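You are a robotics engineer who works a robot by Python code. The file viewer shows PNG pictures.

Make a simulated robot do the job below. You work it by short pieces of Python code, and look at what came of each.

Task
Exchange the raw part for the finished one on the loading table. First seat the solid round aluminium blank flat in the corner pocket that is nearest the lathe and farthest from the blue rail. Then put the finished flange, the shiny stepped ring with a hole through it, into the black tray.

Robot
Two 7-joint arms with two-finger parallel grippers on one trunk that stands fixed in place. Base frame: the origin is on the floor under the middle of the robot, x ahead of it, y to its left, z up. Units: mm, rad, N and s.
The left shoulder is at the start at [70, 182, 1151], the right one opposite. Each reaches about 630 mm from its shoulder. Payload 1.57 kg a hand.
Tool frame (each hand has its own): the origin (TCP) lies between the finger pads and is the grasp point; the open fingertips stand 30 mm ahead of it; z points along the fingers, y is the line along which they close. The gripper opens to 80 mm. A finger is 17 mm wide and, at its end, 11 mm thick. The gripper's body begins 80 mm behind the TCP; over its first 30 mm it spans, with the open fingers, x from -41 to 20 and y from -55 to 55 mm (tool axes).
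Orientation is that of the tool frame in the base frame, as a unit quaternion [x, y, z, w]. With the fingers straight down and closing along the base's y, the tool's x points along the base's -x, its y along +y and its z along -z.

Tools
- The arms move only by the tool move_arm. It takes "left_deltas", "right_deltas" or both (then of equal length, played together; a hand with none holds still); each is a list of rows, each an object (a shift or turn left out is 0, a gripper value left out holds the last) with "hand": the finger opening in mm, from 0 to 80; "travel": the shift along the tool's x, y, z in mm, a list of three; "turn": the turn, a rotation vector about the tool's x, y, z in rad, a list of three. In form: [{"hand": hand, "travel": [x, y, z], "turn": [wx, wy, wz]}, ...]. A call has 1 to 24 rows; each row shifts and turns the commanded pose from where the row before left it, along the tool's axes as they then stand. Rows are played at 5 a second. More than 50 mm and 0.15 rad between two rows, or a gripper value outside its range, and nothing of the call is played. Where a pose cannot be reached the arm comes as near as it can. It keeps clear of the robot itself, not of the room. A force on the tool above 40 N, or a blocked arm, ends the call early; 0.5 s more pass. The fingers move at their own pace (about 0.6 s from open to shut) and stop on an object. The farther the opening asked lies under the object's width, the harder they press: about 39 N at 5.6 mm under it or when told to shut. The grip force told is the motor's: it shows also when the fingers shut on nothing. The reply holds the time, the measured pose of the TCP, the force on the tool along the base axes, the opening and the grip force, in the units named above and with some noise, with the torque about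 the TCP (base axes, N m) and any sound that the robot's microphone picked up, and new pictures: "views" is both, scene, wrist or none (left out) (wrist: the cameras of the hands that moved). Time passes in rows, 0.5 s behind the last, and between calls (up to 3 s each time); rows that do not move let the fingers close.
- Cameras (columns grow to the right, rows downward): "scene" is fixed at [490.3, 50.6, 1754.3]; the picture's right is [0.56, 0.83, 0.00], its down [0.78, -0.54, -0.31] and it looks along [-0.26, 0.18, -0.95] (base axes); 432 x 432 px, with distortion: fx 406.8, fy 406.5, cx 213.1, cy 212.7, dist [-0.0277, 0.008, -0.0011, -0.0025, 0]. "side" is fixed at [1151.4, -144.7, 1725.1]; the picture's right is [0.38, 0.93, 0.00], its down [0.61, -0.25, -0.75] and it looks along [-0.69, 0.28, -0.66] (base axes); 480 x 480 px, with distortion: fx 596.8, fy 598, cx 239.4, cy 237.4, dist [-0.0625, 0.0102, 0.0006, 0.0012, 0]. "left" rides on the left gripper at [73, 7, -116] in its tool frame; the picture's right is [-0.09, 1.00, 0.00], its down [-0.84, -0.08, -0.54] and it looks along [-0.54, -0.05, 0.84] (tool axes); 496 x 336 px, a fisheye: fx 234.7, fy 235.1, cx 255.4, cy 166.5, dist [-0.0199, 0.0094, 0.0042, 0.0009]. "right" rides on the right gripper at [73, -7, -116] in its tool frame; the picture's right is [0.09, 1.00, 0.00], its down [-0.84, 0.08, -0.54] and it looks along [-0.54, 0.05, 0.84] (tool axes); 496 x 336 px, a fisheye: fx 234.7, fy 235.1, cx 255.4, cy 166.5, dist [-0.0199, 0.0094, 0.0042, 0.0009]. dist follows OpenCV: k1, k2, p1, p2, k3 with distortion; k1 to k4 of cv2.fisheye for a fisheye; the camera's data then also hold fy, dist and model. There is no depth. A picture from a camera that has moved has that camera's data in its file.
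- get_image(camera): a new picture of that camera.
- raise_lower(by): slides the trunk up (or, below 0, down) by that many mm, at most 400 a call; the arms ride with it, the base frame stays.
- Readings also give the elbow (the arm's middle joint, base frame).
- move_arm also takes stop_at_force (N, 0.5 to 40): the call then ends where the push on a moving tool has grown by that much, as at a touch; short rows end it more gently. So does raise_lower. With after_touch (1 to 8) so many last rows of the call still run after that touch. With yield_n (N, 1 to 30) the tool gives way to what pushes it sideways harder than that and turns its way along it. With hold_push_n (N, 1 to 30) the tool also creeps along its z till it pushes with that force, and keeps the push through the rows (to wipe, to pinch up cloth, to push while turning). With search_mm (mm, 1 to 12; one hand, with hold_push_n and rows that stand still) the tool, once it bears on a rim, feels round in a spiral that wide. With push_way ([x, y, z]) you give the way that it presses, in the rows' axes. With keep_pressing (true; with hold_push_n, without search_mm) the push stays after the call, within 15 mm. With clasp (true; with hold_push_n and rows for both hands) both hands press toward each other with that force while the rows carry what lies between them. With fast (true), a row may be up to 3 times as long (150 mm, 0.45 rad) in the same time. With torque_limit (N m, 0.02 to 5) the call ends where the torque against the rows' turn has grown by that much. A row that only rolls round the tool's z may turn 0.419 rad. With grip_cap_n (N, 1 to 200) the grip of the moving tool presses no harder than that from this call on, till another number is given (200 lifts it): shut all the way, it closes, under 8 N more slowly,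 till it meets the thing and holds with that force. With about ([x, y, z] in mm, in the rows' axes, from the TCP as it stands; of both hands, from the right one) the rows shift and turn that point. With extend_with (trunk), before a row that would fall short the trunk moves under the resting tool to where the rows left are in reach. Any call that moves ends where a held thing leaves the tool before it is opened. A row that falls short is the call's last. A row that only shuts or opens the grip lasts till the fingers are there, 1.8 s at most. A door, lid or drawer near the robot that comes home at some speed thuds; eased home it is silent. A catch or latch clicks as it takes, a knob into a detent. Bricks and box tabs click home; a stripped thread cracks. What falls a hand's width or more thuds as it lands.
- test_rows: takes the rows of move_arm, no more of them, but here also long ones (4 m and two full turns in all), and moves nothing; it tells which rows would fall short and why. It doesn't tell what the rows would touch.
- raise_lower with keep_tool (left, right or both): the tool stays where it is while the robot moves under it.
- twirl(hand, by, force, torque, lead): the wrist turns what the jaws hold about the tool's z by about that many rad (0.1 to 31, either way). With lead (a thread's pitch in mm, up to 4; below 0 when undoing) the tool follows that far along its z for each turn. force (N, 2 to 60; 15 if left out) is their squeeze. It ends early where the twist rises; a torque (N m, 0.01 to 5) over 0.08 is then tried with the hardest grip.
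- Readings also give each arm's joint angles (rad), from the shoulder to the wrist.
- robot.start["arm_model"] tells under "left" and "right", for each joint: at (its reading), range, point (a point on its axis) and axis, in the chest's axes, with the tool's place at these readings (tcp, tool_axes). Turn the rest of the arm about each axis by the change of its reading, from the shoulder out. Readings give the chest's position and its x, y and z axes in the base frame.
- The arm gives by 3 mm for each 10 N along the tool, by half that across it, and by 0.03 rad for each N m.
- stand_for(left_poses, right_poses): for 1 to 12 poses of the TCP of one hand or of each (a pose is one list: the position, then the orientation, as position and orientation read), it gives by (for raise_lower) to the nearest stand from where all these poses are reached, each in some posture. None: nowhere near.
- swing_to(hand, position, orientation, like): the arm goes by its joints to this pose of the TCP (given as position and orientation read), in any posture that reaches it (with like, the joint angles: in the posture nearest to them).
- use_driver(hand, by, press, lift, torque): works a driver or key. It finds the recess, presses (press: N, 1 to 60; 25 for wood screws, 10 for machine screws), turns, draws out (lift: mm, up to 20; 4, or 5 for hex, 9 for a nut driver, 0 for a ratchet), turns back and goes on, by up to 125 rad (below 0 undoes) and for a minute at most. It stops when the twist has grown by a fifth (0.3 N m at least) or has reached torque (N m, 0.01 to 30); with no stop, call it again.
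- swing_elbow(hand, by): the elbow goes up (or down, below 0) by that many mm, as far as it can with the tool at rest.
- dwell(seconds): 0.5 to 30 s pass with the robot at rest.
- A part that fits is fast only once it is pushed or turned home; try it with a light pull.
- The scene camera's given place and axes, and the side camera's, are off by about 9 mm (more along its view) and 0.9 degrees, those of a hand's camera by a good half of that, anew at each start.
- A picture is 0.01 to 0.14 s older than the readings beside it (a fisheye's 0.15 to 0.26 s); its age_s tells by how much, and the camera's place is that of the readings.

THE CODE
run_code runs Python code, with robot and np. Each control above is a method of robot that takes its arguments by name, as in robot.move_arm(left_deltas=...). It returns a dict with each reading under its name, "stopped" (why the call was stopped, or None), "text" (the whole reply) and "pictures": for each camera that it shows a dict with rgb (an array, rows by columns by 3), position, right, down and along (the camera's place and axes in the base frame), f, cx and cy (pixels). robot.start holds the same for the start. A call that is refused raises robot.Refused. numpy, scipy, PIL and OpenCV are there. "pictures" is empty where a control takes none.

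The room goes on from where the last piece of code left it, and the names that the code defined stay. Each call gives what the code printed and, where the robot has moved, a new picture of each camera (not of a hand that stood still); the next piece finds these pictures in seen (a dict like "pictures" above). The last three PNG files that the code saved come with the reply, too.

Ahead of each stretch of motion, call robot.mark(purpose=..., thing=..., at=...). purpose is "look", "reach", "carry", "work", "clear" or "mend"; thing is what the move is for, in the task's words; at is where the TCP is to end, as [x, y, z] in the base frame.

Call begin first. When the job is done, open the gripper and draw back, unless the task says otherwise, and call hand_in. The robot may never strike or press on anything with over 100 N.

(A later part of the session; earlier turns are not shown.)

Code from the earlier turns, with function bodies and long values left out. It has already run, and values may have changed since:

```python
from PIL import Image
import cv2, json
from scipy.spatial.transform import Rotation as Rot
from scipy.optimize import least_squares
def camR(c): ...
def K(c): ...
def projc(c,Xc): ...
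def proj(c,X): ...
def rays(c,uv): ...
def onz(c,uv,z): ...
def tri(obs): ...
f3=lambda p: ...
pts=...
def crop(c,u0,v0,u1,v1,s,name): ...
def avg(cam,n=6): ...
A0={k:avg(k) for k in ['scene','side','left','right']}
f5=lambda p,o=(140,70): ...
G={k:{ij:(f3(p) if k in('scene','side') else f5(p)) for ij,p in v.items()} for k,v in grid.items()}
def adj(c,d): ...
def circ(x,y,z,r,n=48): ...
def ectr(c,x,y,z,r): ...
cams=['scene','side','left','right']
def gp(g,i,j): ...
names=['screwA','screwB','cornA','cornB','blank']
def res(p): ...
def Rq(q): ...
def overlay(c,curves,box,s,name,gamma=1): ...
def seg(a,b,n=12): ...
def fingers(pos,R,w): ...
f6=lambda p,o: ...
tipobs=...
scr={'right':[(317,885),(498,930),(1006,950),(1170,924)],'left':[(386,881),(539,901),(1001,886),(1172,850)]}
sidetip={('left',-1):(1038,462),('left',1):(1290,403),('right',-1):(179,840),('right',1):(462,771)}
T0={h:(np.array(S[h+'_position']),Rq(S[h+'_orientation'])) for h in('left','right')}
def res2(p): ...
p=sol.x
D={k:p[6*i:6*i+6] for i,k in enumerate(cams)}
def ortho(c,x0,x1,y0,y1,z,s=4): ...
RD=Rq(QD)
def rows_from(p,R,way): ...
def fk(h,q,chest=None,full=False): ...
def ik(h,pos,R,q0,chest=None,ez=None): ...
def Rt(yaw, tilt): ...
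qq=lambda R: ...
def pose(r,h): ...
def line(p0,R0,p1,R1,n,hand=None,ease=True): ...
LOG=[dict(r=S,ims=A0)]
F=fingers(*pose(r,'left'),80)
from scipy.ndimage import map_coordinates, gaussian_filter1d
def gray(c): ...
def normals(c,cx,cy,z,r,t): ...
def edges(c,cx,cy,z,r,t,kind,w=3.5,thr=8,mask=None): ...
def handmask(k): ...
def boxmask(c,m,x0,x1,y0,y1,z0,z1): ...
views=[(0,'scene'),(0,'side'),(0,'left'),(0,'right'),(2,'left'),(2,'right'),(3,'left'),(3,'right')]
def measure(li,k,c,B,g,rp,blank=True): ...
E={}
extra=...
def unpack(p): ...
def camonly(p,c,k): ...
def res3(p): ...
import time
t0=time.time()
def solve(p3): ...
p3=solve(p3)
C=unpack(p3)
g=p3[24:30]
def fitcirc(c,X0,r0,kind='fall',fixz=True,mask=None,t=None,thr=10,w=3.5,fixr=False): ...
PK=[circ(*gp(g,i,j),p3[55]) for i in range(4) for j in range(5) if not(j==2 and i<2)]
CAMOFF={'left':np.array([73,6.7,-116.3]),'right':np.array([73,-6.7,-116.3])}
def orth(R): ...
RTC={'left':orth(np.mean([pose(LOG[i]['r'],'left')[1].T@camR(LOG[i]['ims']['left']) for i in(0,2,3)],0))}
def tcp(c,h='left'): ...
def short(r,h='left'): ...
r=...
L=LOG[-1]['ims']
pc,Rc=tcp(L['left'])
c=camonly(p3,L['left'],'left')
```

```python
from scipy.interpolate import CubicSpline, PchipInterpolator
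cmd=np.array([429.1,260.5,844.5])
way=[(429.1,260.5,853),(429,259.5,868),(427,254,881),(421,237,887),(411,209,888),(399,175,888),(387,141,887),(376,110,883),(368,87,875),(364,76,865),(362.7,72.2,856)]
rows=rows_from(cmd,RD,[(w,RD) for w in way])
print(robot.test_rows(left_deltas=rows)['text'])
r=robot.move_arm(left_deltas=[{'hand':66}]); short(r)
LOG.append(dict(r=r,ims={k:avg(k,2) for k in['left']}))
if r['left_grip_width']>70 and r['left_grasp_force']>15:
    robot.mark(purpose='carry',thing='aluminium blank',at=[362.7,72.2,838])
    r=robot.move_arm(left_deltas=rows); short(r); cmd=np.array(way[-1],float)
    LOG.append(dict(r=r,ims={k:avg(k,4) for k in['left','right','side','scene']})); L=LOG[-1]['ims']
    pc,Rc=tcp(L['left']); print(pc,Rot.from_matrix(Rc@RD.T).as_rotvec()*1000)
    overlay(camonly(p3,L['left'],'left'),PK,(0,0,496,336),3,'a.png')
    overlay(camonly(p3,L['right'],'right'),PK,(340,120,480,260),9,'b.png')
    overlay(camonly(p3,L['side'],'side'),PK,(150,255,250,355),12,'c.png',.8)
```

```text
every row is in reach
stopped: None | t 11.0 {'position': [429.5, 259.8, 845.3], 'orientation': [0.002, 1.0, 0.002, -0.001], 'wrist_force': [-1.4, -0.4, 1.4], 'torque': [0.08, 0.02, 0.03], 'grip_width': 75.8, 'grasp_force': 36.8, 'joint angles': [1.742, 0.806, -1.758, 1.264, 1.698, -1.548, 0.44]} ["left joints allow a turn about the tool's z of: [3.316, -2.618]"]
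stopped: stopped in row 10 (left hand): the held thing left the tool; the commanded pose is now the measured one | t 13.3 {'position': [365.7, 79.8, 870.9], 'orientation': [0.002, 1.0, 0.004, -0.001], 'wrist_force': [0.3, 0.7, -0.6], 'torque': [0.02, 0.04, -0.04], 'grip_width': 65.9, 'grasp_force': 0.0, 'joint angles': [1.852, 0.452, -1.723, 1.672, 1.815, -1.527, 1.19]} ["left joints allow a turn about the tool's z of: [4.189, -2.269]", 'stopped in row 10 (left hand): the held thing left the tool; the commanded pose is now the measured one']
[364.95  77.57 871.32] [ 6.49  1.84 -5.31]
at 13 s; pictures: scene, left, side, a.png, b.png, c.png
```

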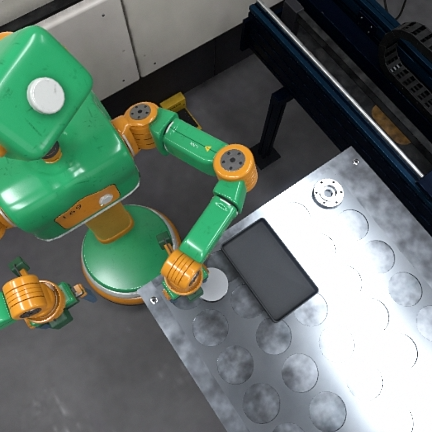

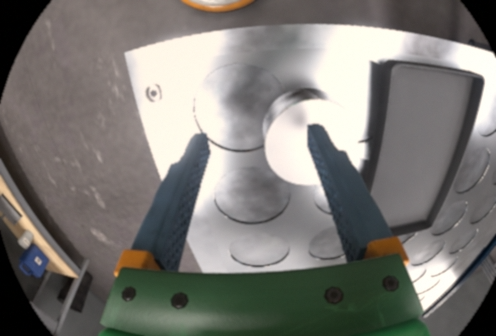

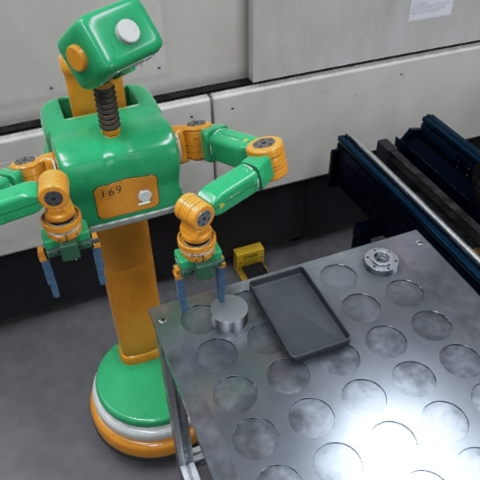

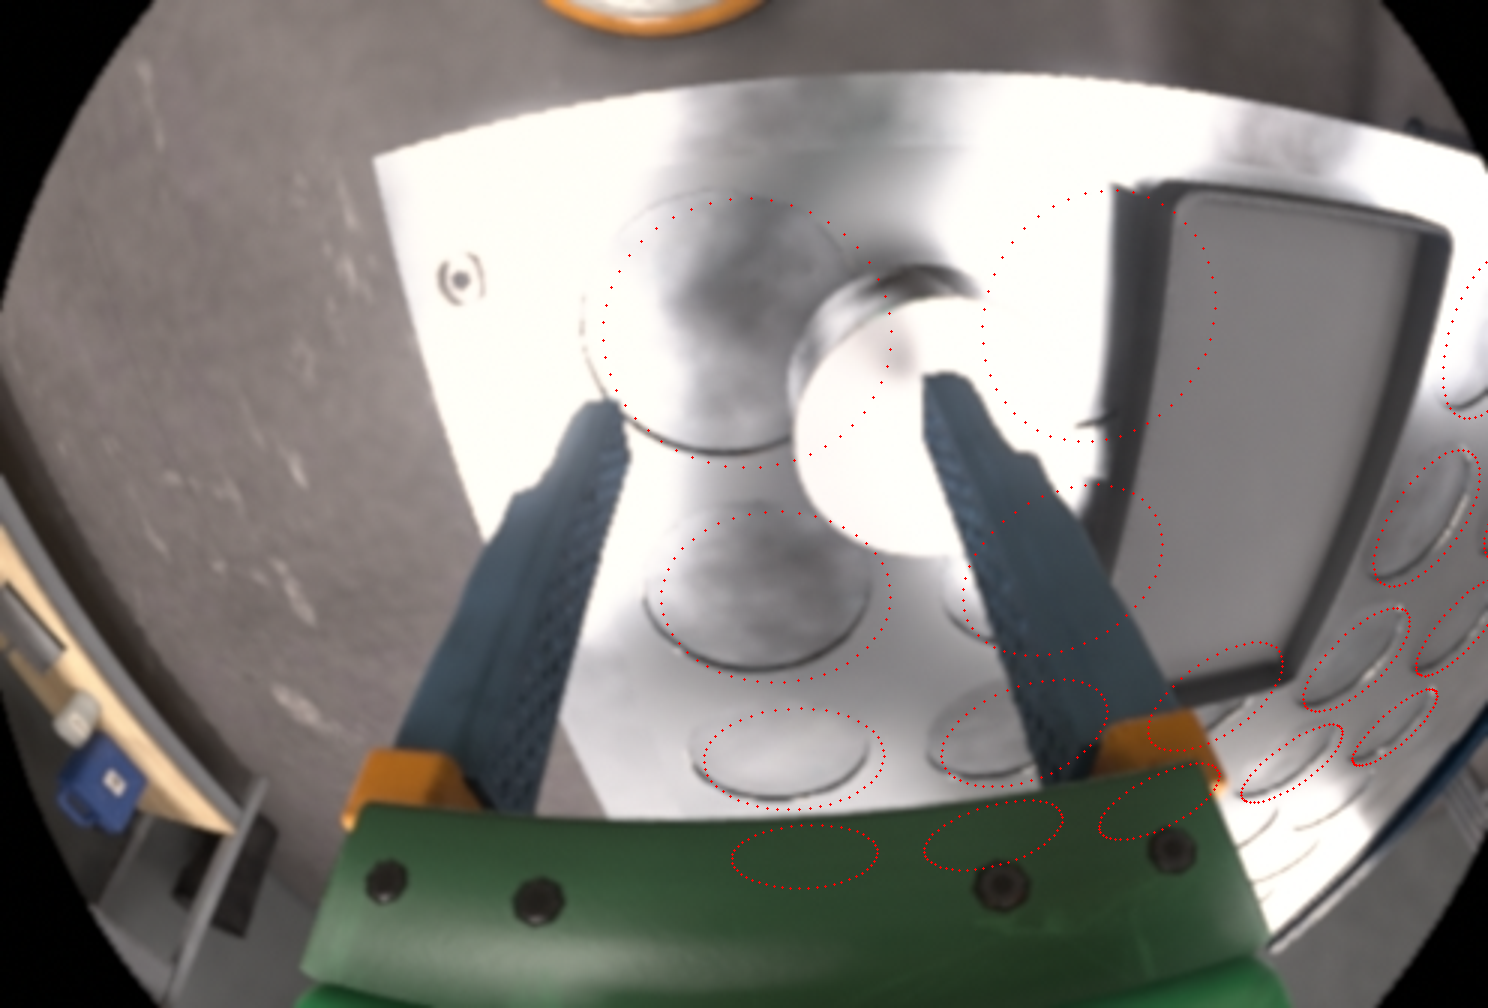

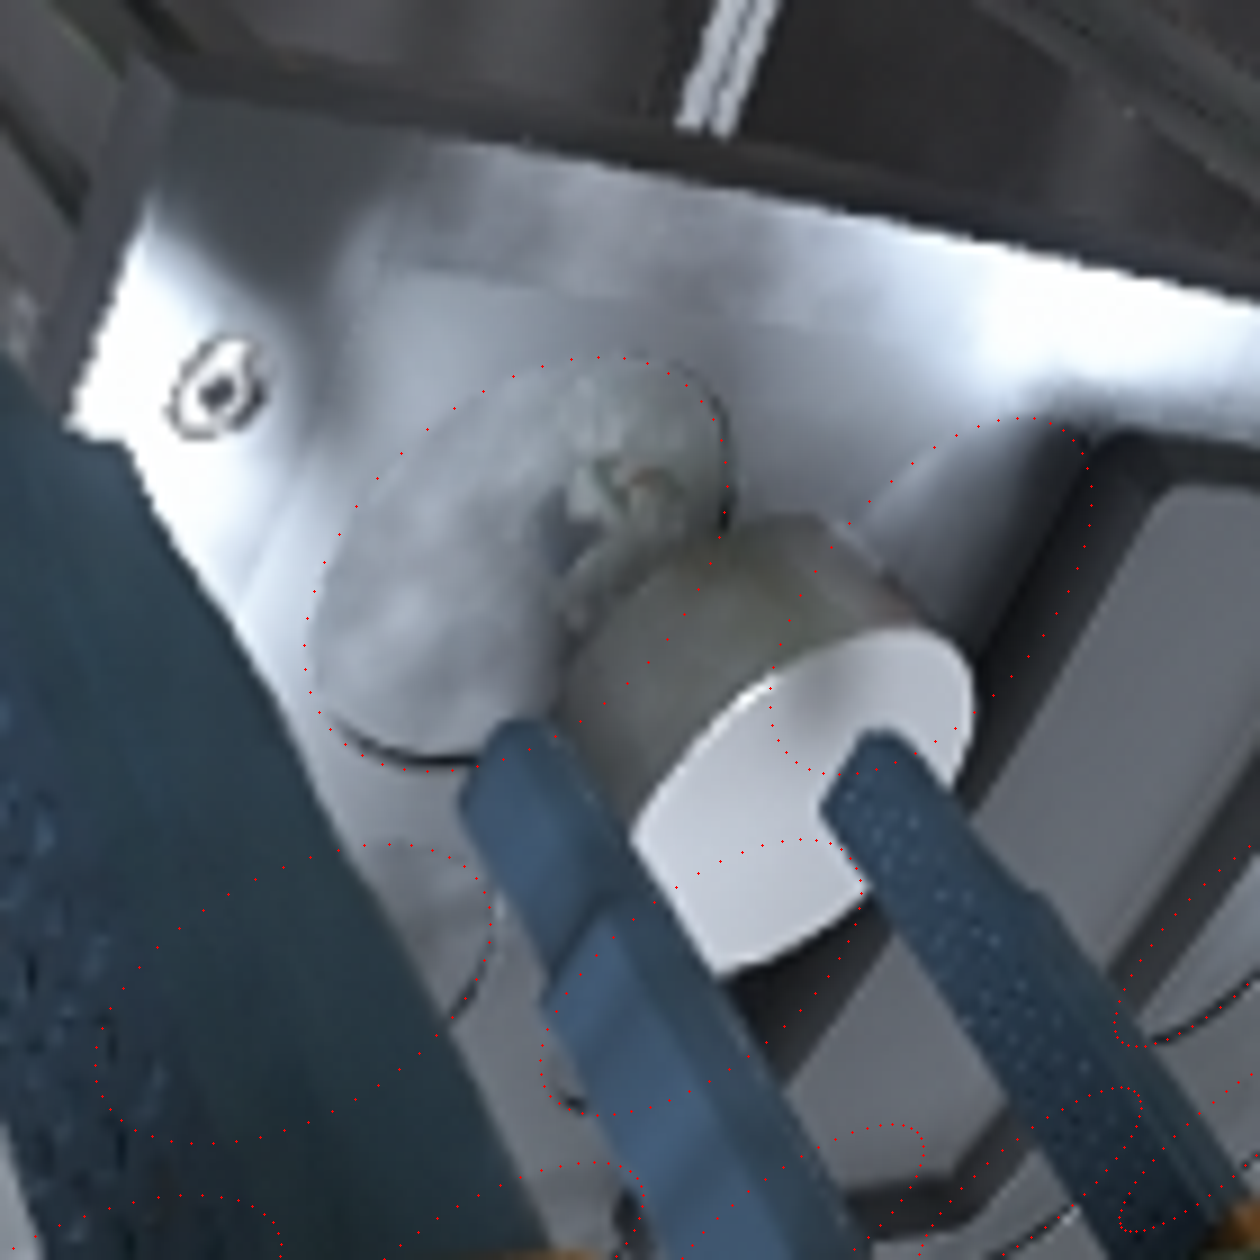

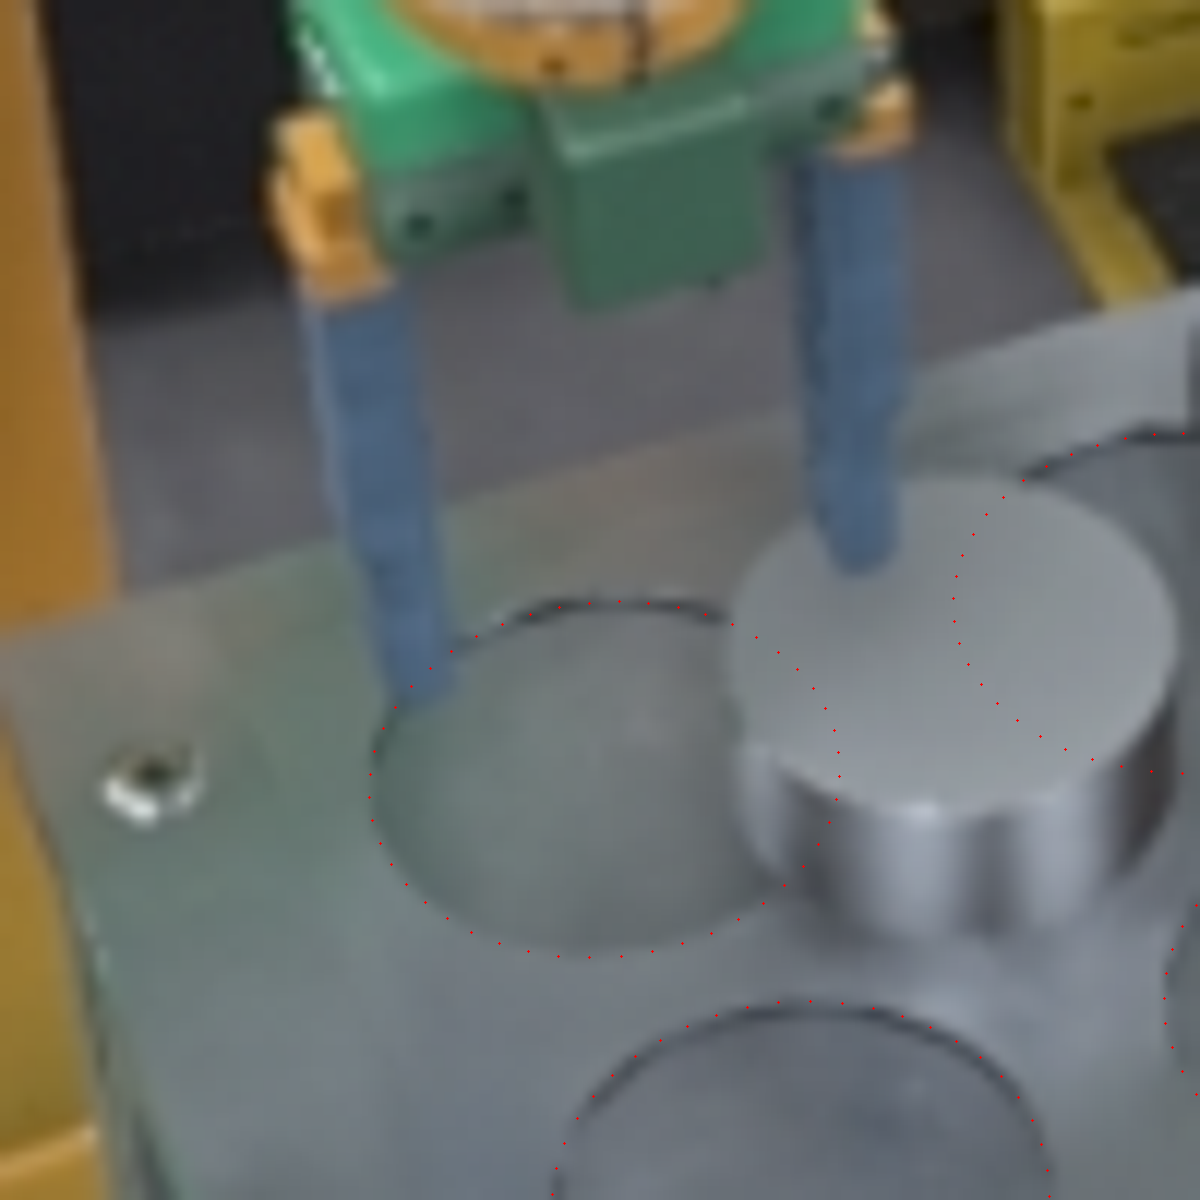

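```python
LOG.append(dict(r=r,ims={k:avg(k,4) for k in['left','right','side','scene']})); L=LOG[-1]['ims']
print(len(LOG),L['left']['age_s'],seen['left']['position'],L['left']['position'])
pc,Rc=tcp(L['left']); print(pc,Rot.from_matrix(Rc@RD.T).as_rotvec()*1000)
cs={k:camonly(p3,L[k],k) for k in cams}
X,e=tri([(cs['side'],(np.array([953,640])+.5)/12-.5+[150,255]),(cs['scene'],np.array([211.5,285]))]); print(X,e)
print(fitcirc(cs['side'],[X[0],X[1],830],38,'abs',thr=3,w=2.5))
overlay(cs['left'],PK+[circ(*X,38)],(0,0,496,336),3,'a.png',1.8)
d=np.abs(L['side']['rgbf']-A0['side']['rgbf']).mean(2)
Image.fromarray(np.clip(d*5,0,255).astype(np.uint8)[220:400,160:420]).resize((1040,720)).save('b.png')
overlay(camonly(p3,LOG[4]['ims']['side'],'side'),fingers(np.array([429,260,845.3]),RD,80),(250,250,350,350),12,'c.png',.7)
```

```text
8 0.239 [292.2  83.9 987.8] [292.2  83.9 987.8]
[364.95  77.57 871.32] [ 6.49  1.84 -5.31]
[387.25 127.19 834.55] [array([-0.4,  0. ]), array([ 0.3, -0.1])]
(array([383.67, 128.68, 830.  ,  38.4 ]), 66, 0.11)
at 13 s; pictures: a.png, b.png, c.png
```

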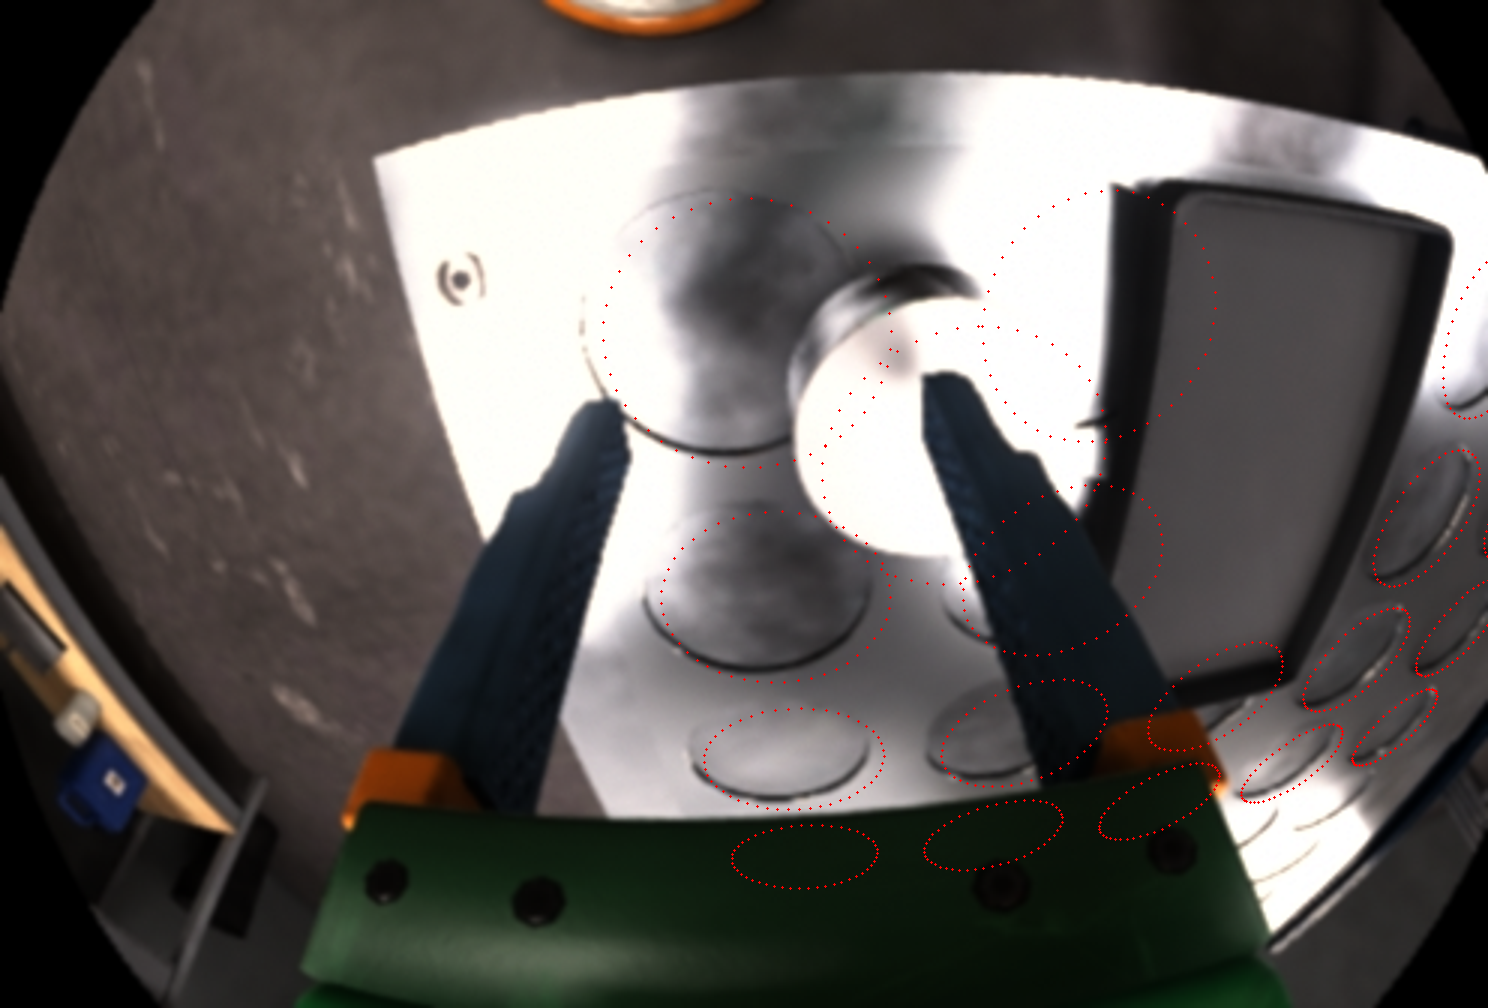

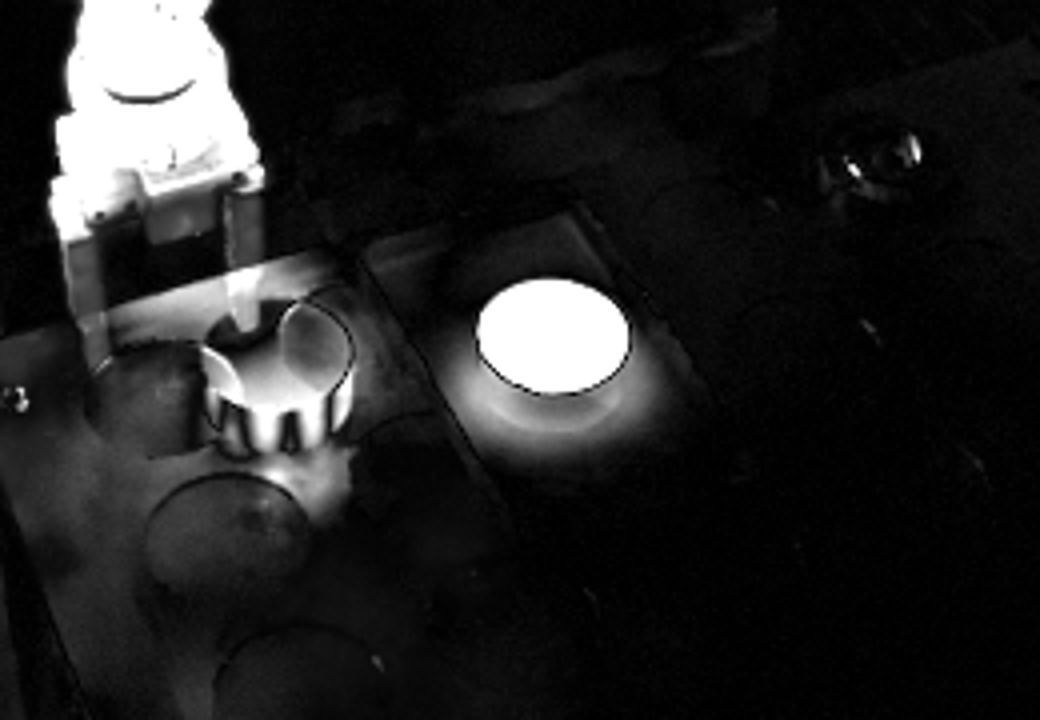

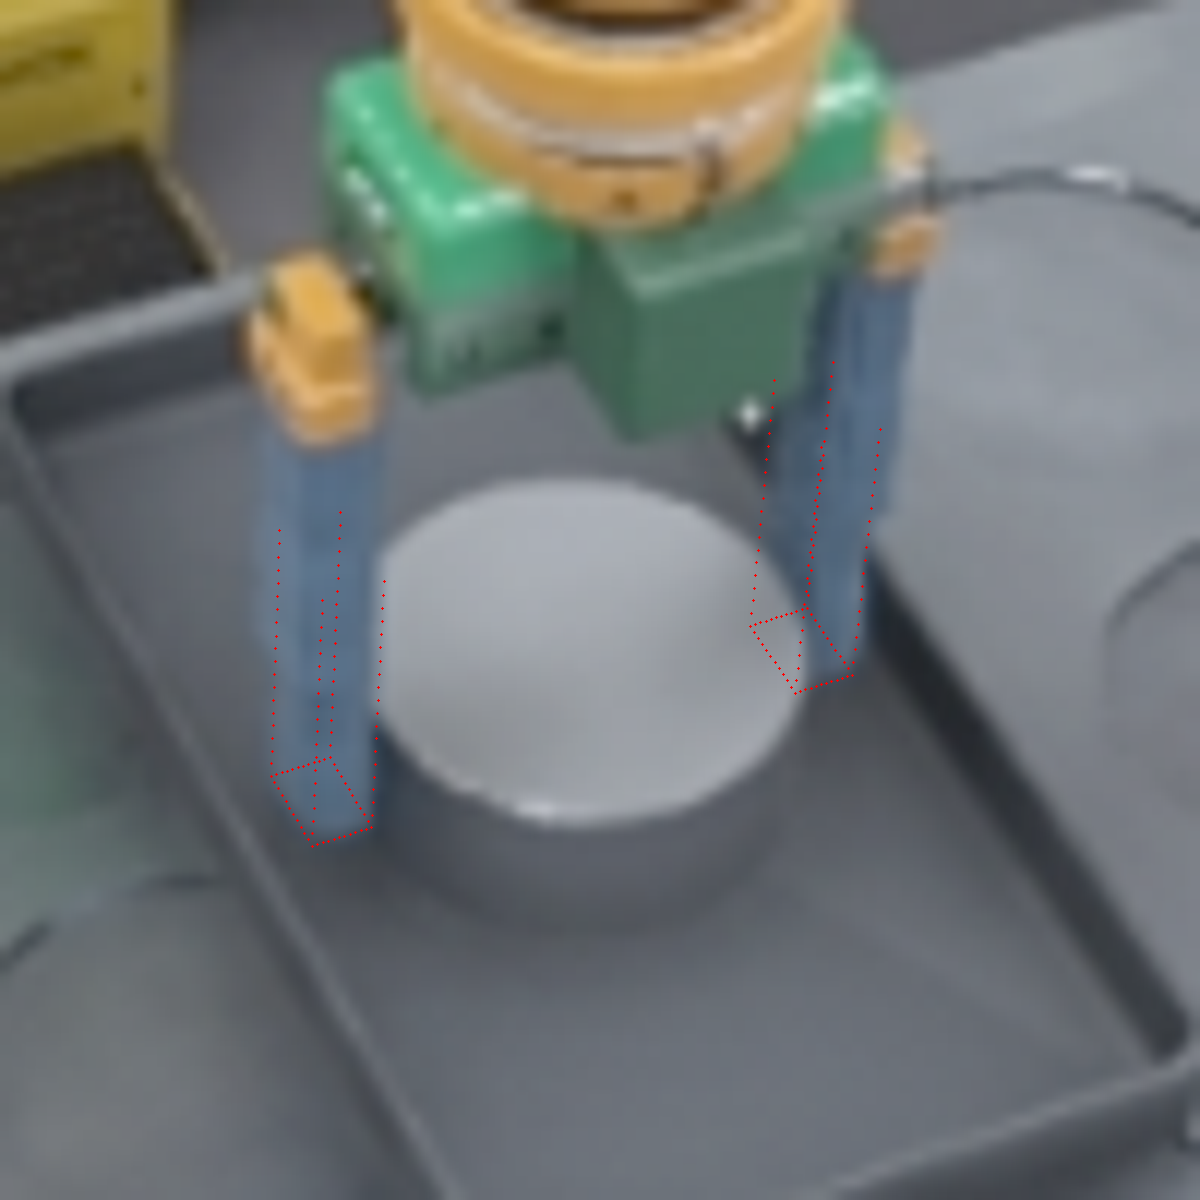

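```python
r=robot.dwell(seconds=0.5); short(r)
def snap(r,ks=('left','right','side','scene'),n=4):
    global L,cs
    LOG.append(dict(r=r,ims={k:avg(k,n) for k in ks})); L=LOG[-1]['ims']; cs={k:camonly(p3,L[k],k) for k in ks}
    pc,Rc=tcp(L['left']); print('log',len(LOG)-1,'cam tcp',pc,Rot.from_matrix(Rc@RD.T).as_rotvec()*1000)
snap(r)
for z in(830,832,834):
    print(z,fitcirc(cs['side'],[385,128,z],38,'abs',thr=3,w=2.5))
overlay(cs['left'],PK+[circ(385,128,832,38)],(100,20,420,260),5,'a.png',2.2)
overlay(cs['right'],PK+[circ(385,128,832,38),circ(385,128,799,38)]+fingers(*pose(r,'left'),66),(340,120,480,260),9,'b.png')
overlay(cs['side'],PK+[circ(385,128,832,38),circ(385,128,799,38)]+fingers(*pose(r,'left'),66),(160,255,260,355),12,'c.png',.8)
```

```text
stopped: None | t 13.8 {'position': [365.9, 79.9, 870.8], 'orientation': [0.002, 1.0, 0.004, -0.001], 'wrist_force': [-0.2, 0.6, -1.2], 'torque': [0.0, 0.02, -0.01], 'grip_width': 65.9, 'grasp_force': 0.0, 'joint angles': [1.85, 0.449, -1.723, 1.669, 1.815, -1.527, 1.189]} []
log 8 cam tcp [365.21  77.71 871.13] [ 6.9   3.08 -5.36]
830 (array([383.62, 128.67, 830.  ,  38.41]), 65, 0.1)
832 (array([385.29, 128.06, 832.  ,  38.3 ]), 64, 0.1)
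834 (array([387.02, 127.45, 834.  ,  38.21]), 64, 0.11)
at 14 s; pictures: scene, side, a.png, b.png, c.png
```

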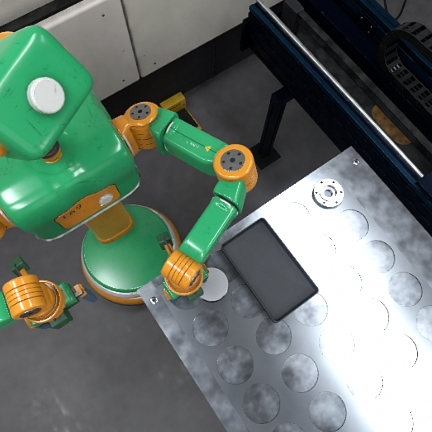

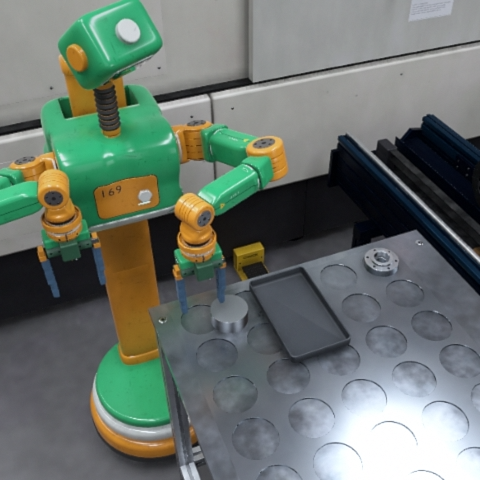

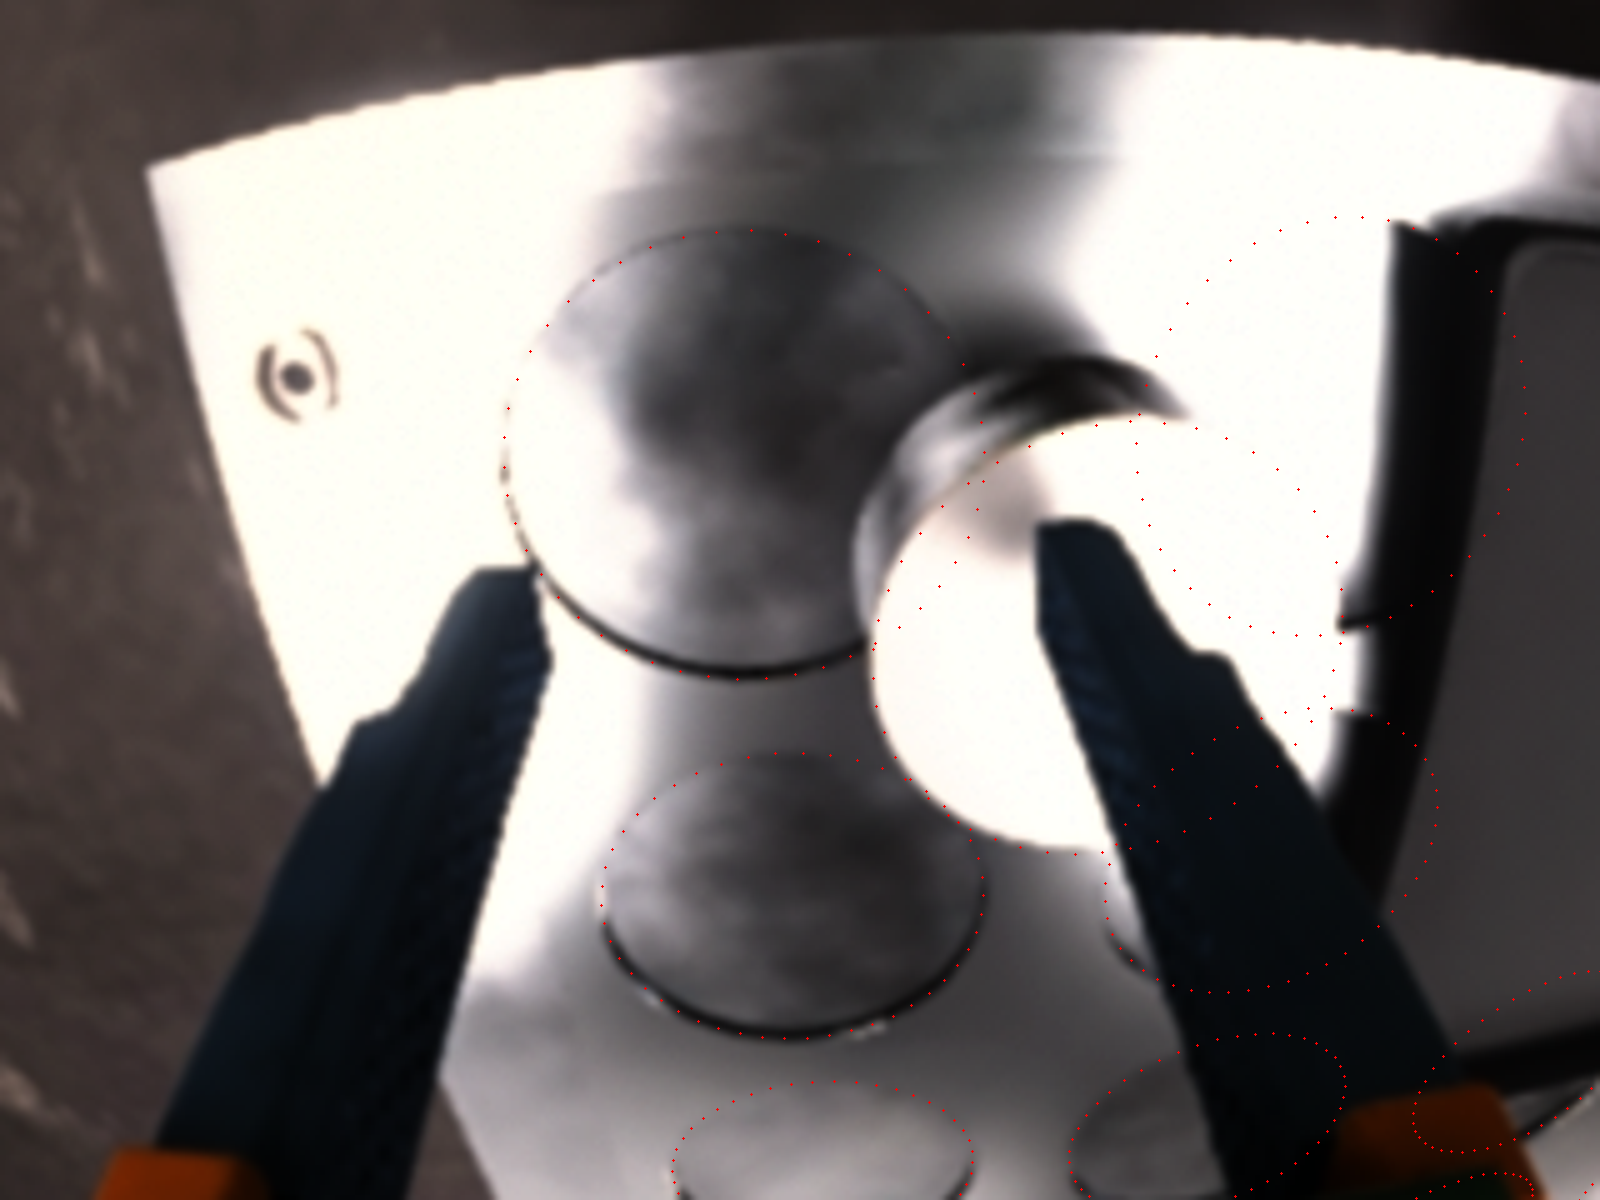

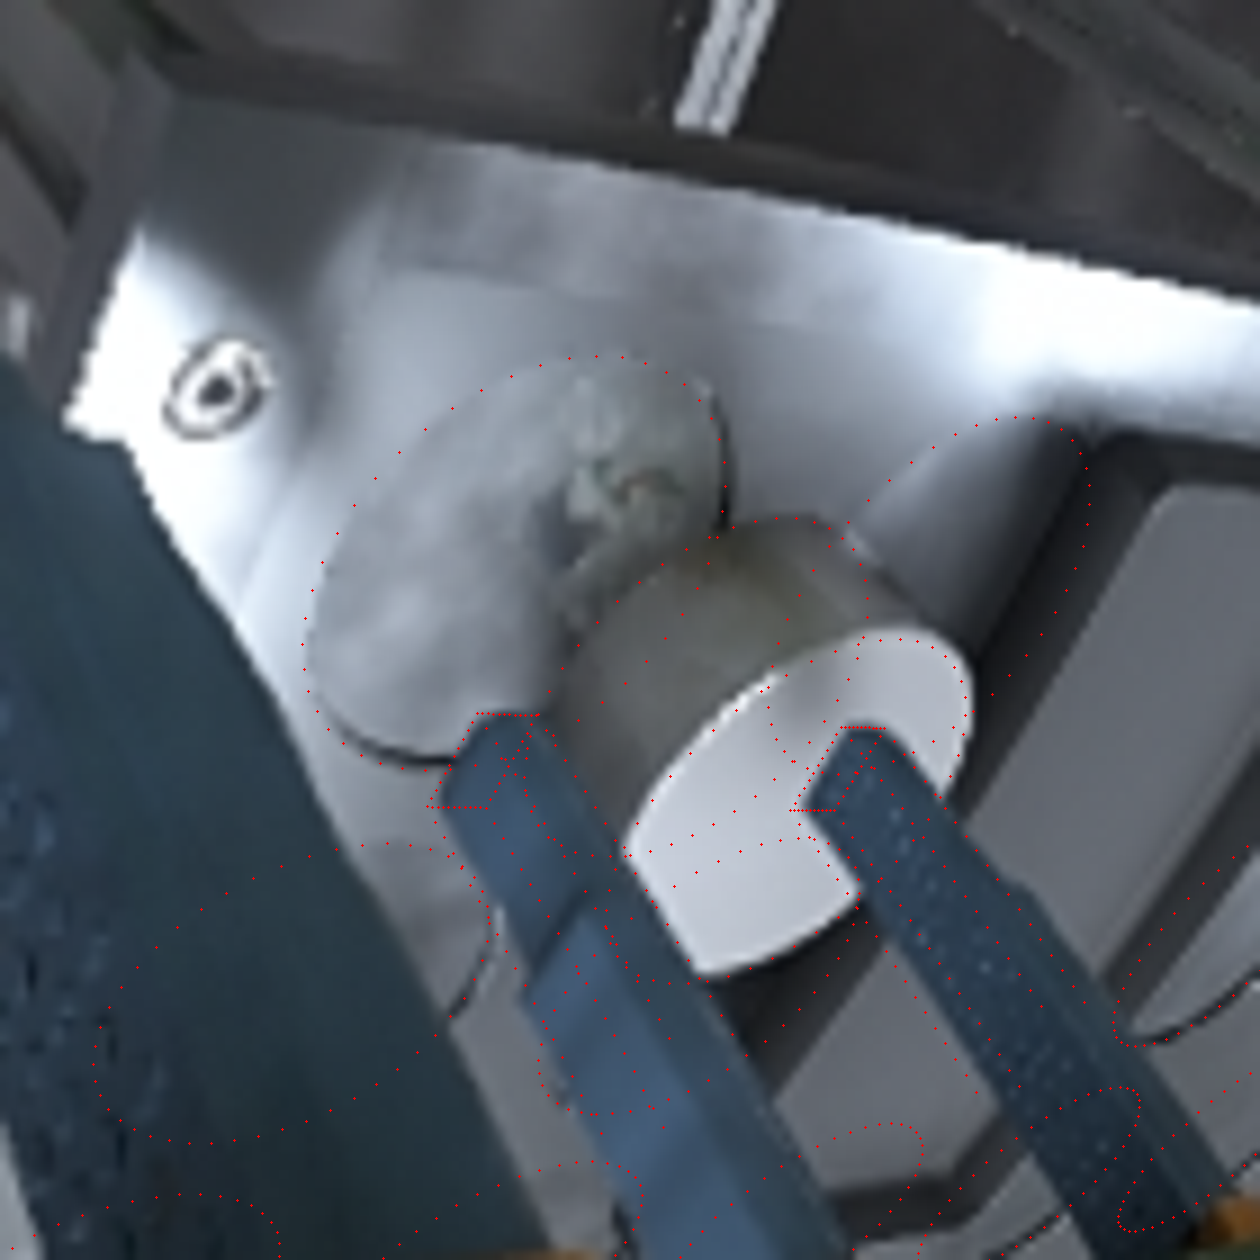

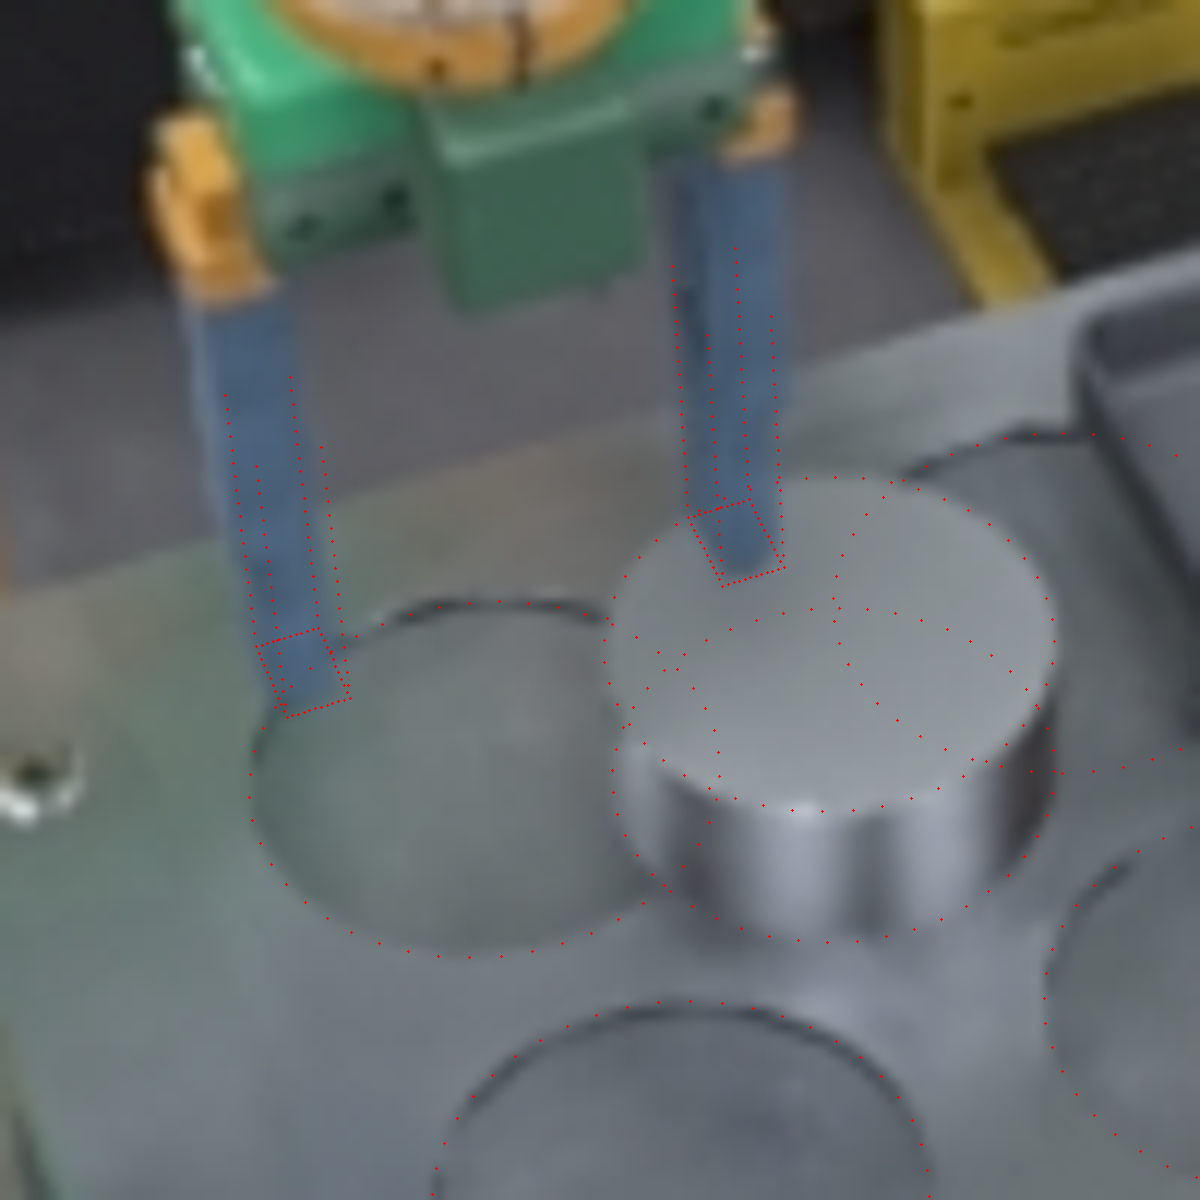

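```python
def toolcam(c):
    # corrected left camera expressed in a frame at the TCP with the axes of the base (hand straight down)
    pc,Rc=tcp(c); M=RD@Rc.T; c=camonly(p3,c,'left'); c['position']=M@(c['position']-pc)
    for k in('right','down','along'): c[k]=M@c[k]
    return c
for i in(4,5):
    print(i,fitcirc(toolcam(LOG[i]['ims']['left']),[1,1.5,-12],38,mask=handmask('left'),fixz=False,fixr=True))
tt=np.radians(np.linspace(175,350,40))
b=fitcirc(cs['left'],[384.5,128,831.5],38,t=tt,fixr=True,thr=4); print(b)
pc,Rc=tcp(L['left'])
tgt=np.array([b[0][0]-.5,b[0][1]-.8,871])
way=[(pc+[3,7,4],Rc,80),(pc+(tgt-pc)*.5+[0,0,6],RD,80),(pc+(tgt-pc)*.85+[0,0,4],RD,80),(tgt,RD,80)]
robot.mark(purpose='mend',thing='aluminium blank',at=[float(tgt[0]),float(tgt[1]),833])
r=robot.move_arm(left_deltas=rows_from(pc,Rc,way)); short(r); cmd=tgt.copy()
snap(r)
tc=toolcam(L['left']); b=fitcirc(tc,[.5,.8,-40],38,'abs',mask=handmask('left'),fixz=False,fixr=True,thr=4); print(b)
overlay(tc,[circ(*b[0])]+fingers(np.zeros(3),RD,80),(130,40,390,240),6,'a.png',2)
```

```text
4 (array([  1.45,   2.09, -12.54,  38.  ]), 53, 0.09)
5 (array([  1.45,   0.91, -10.1 ,  38.  ]), 50, 0.09)
(array([384.22, 127.68, 831.5 ,  38.  ]), 39, 0.1)
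stopped: None | t 15.1 {'position': [385.6, 128.9, 872.1], 'orientation': [-0.001, 1.0, 0.001, 0.0], 'wrist_force': [0.2, 0.6, 0.4], 'torque': [0.0, 0.03, 0.02], 'grip_width': 80.0, 'grasp_force': 0.2, 'joint angles': [1.838, 0.606, -1.724, 1.635, 1.787, -1.557, 1.014]} ["left joints allow a turn about the tool's z of: [4.014, -2.269]"]
log 9 cam tcp [384.02 128.43 871.32] [-0.44 -0.19 -0.23]
(array([  1.7 ,   0.88, -41.63,  38.  ]), 60, 0.29)
at 15 s; pictures: scene, left, side, a.png
```

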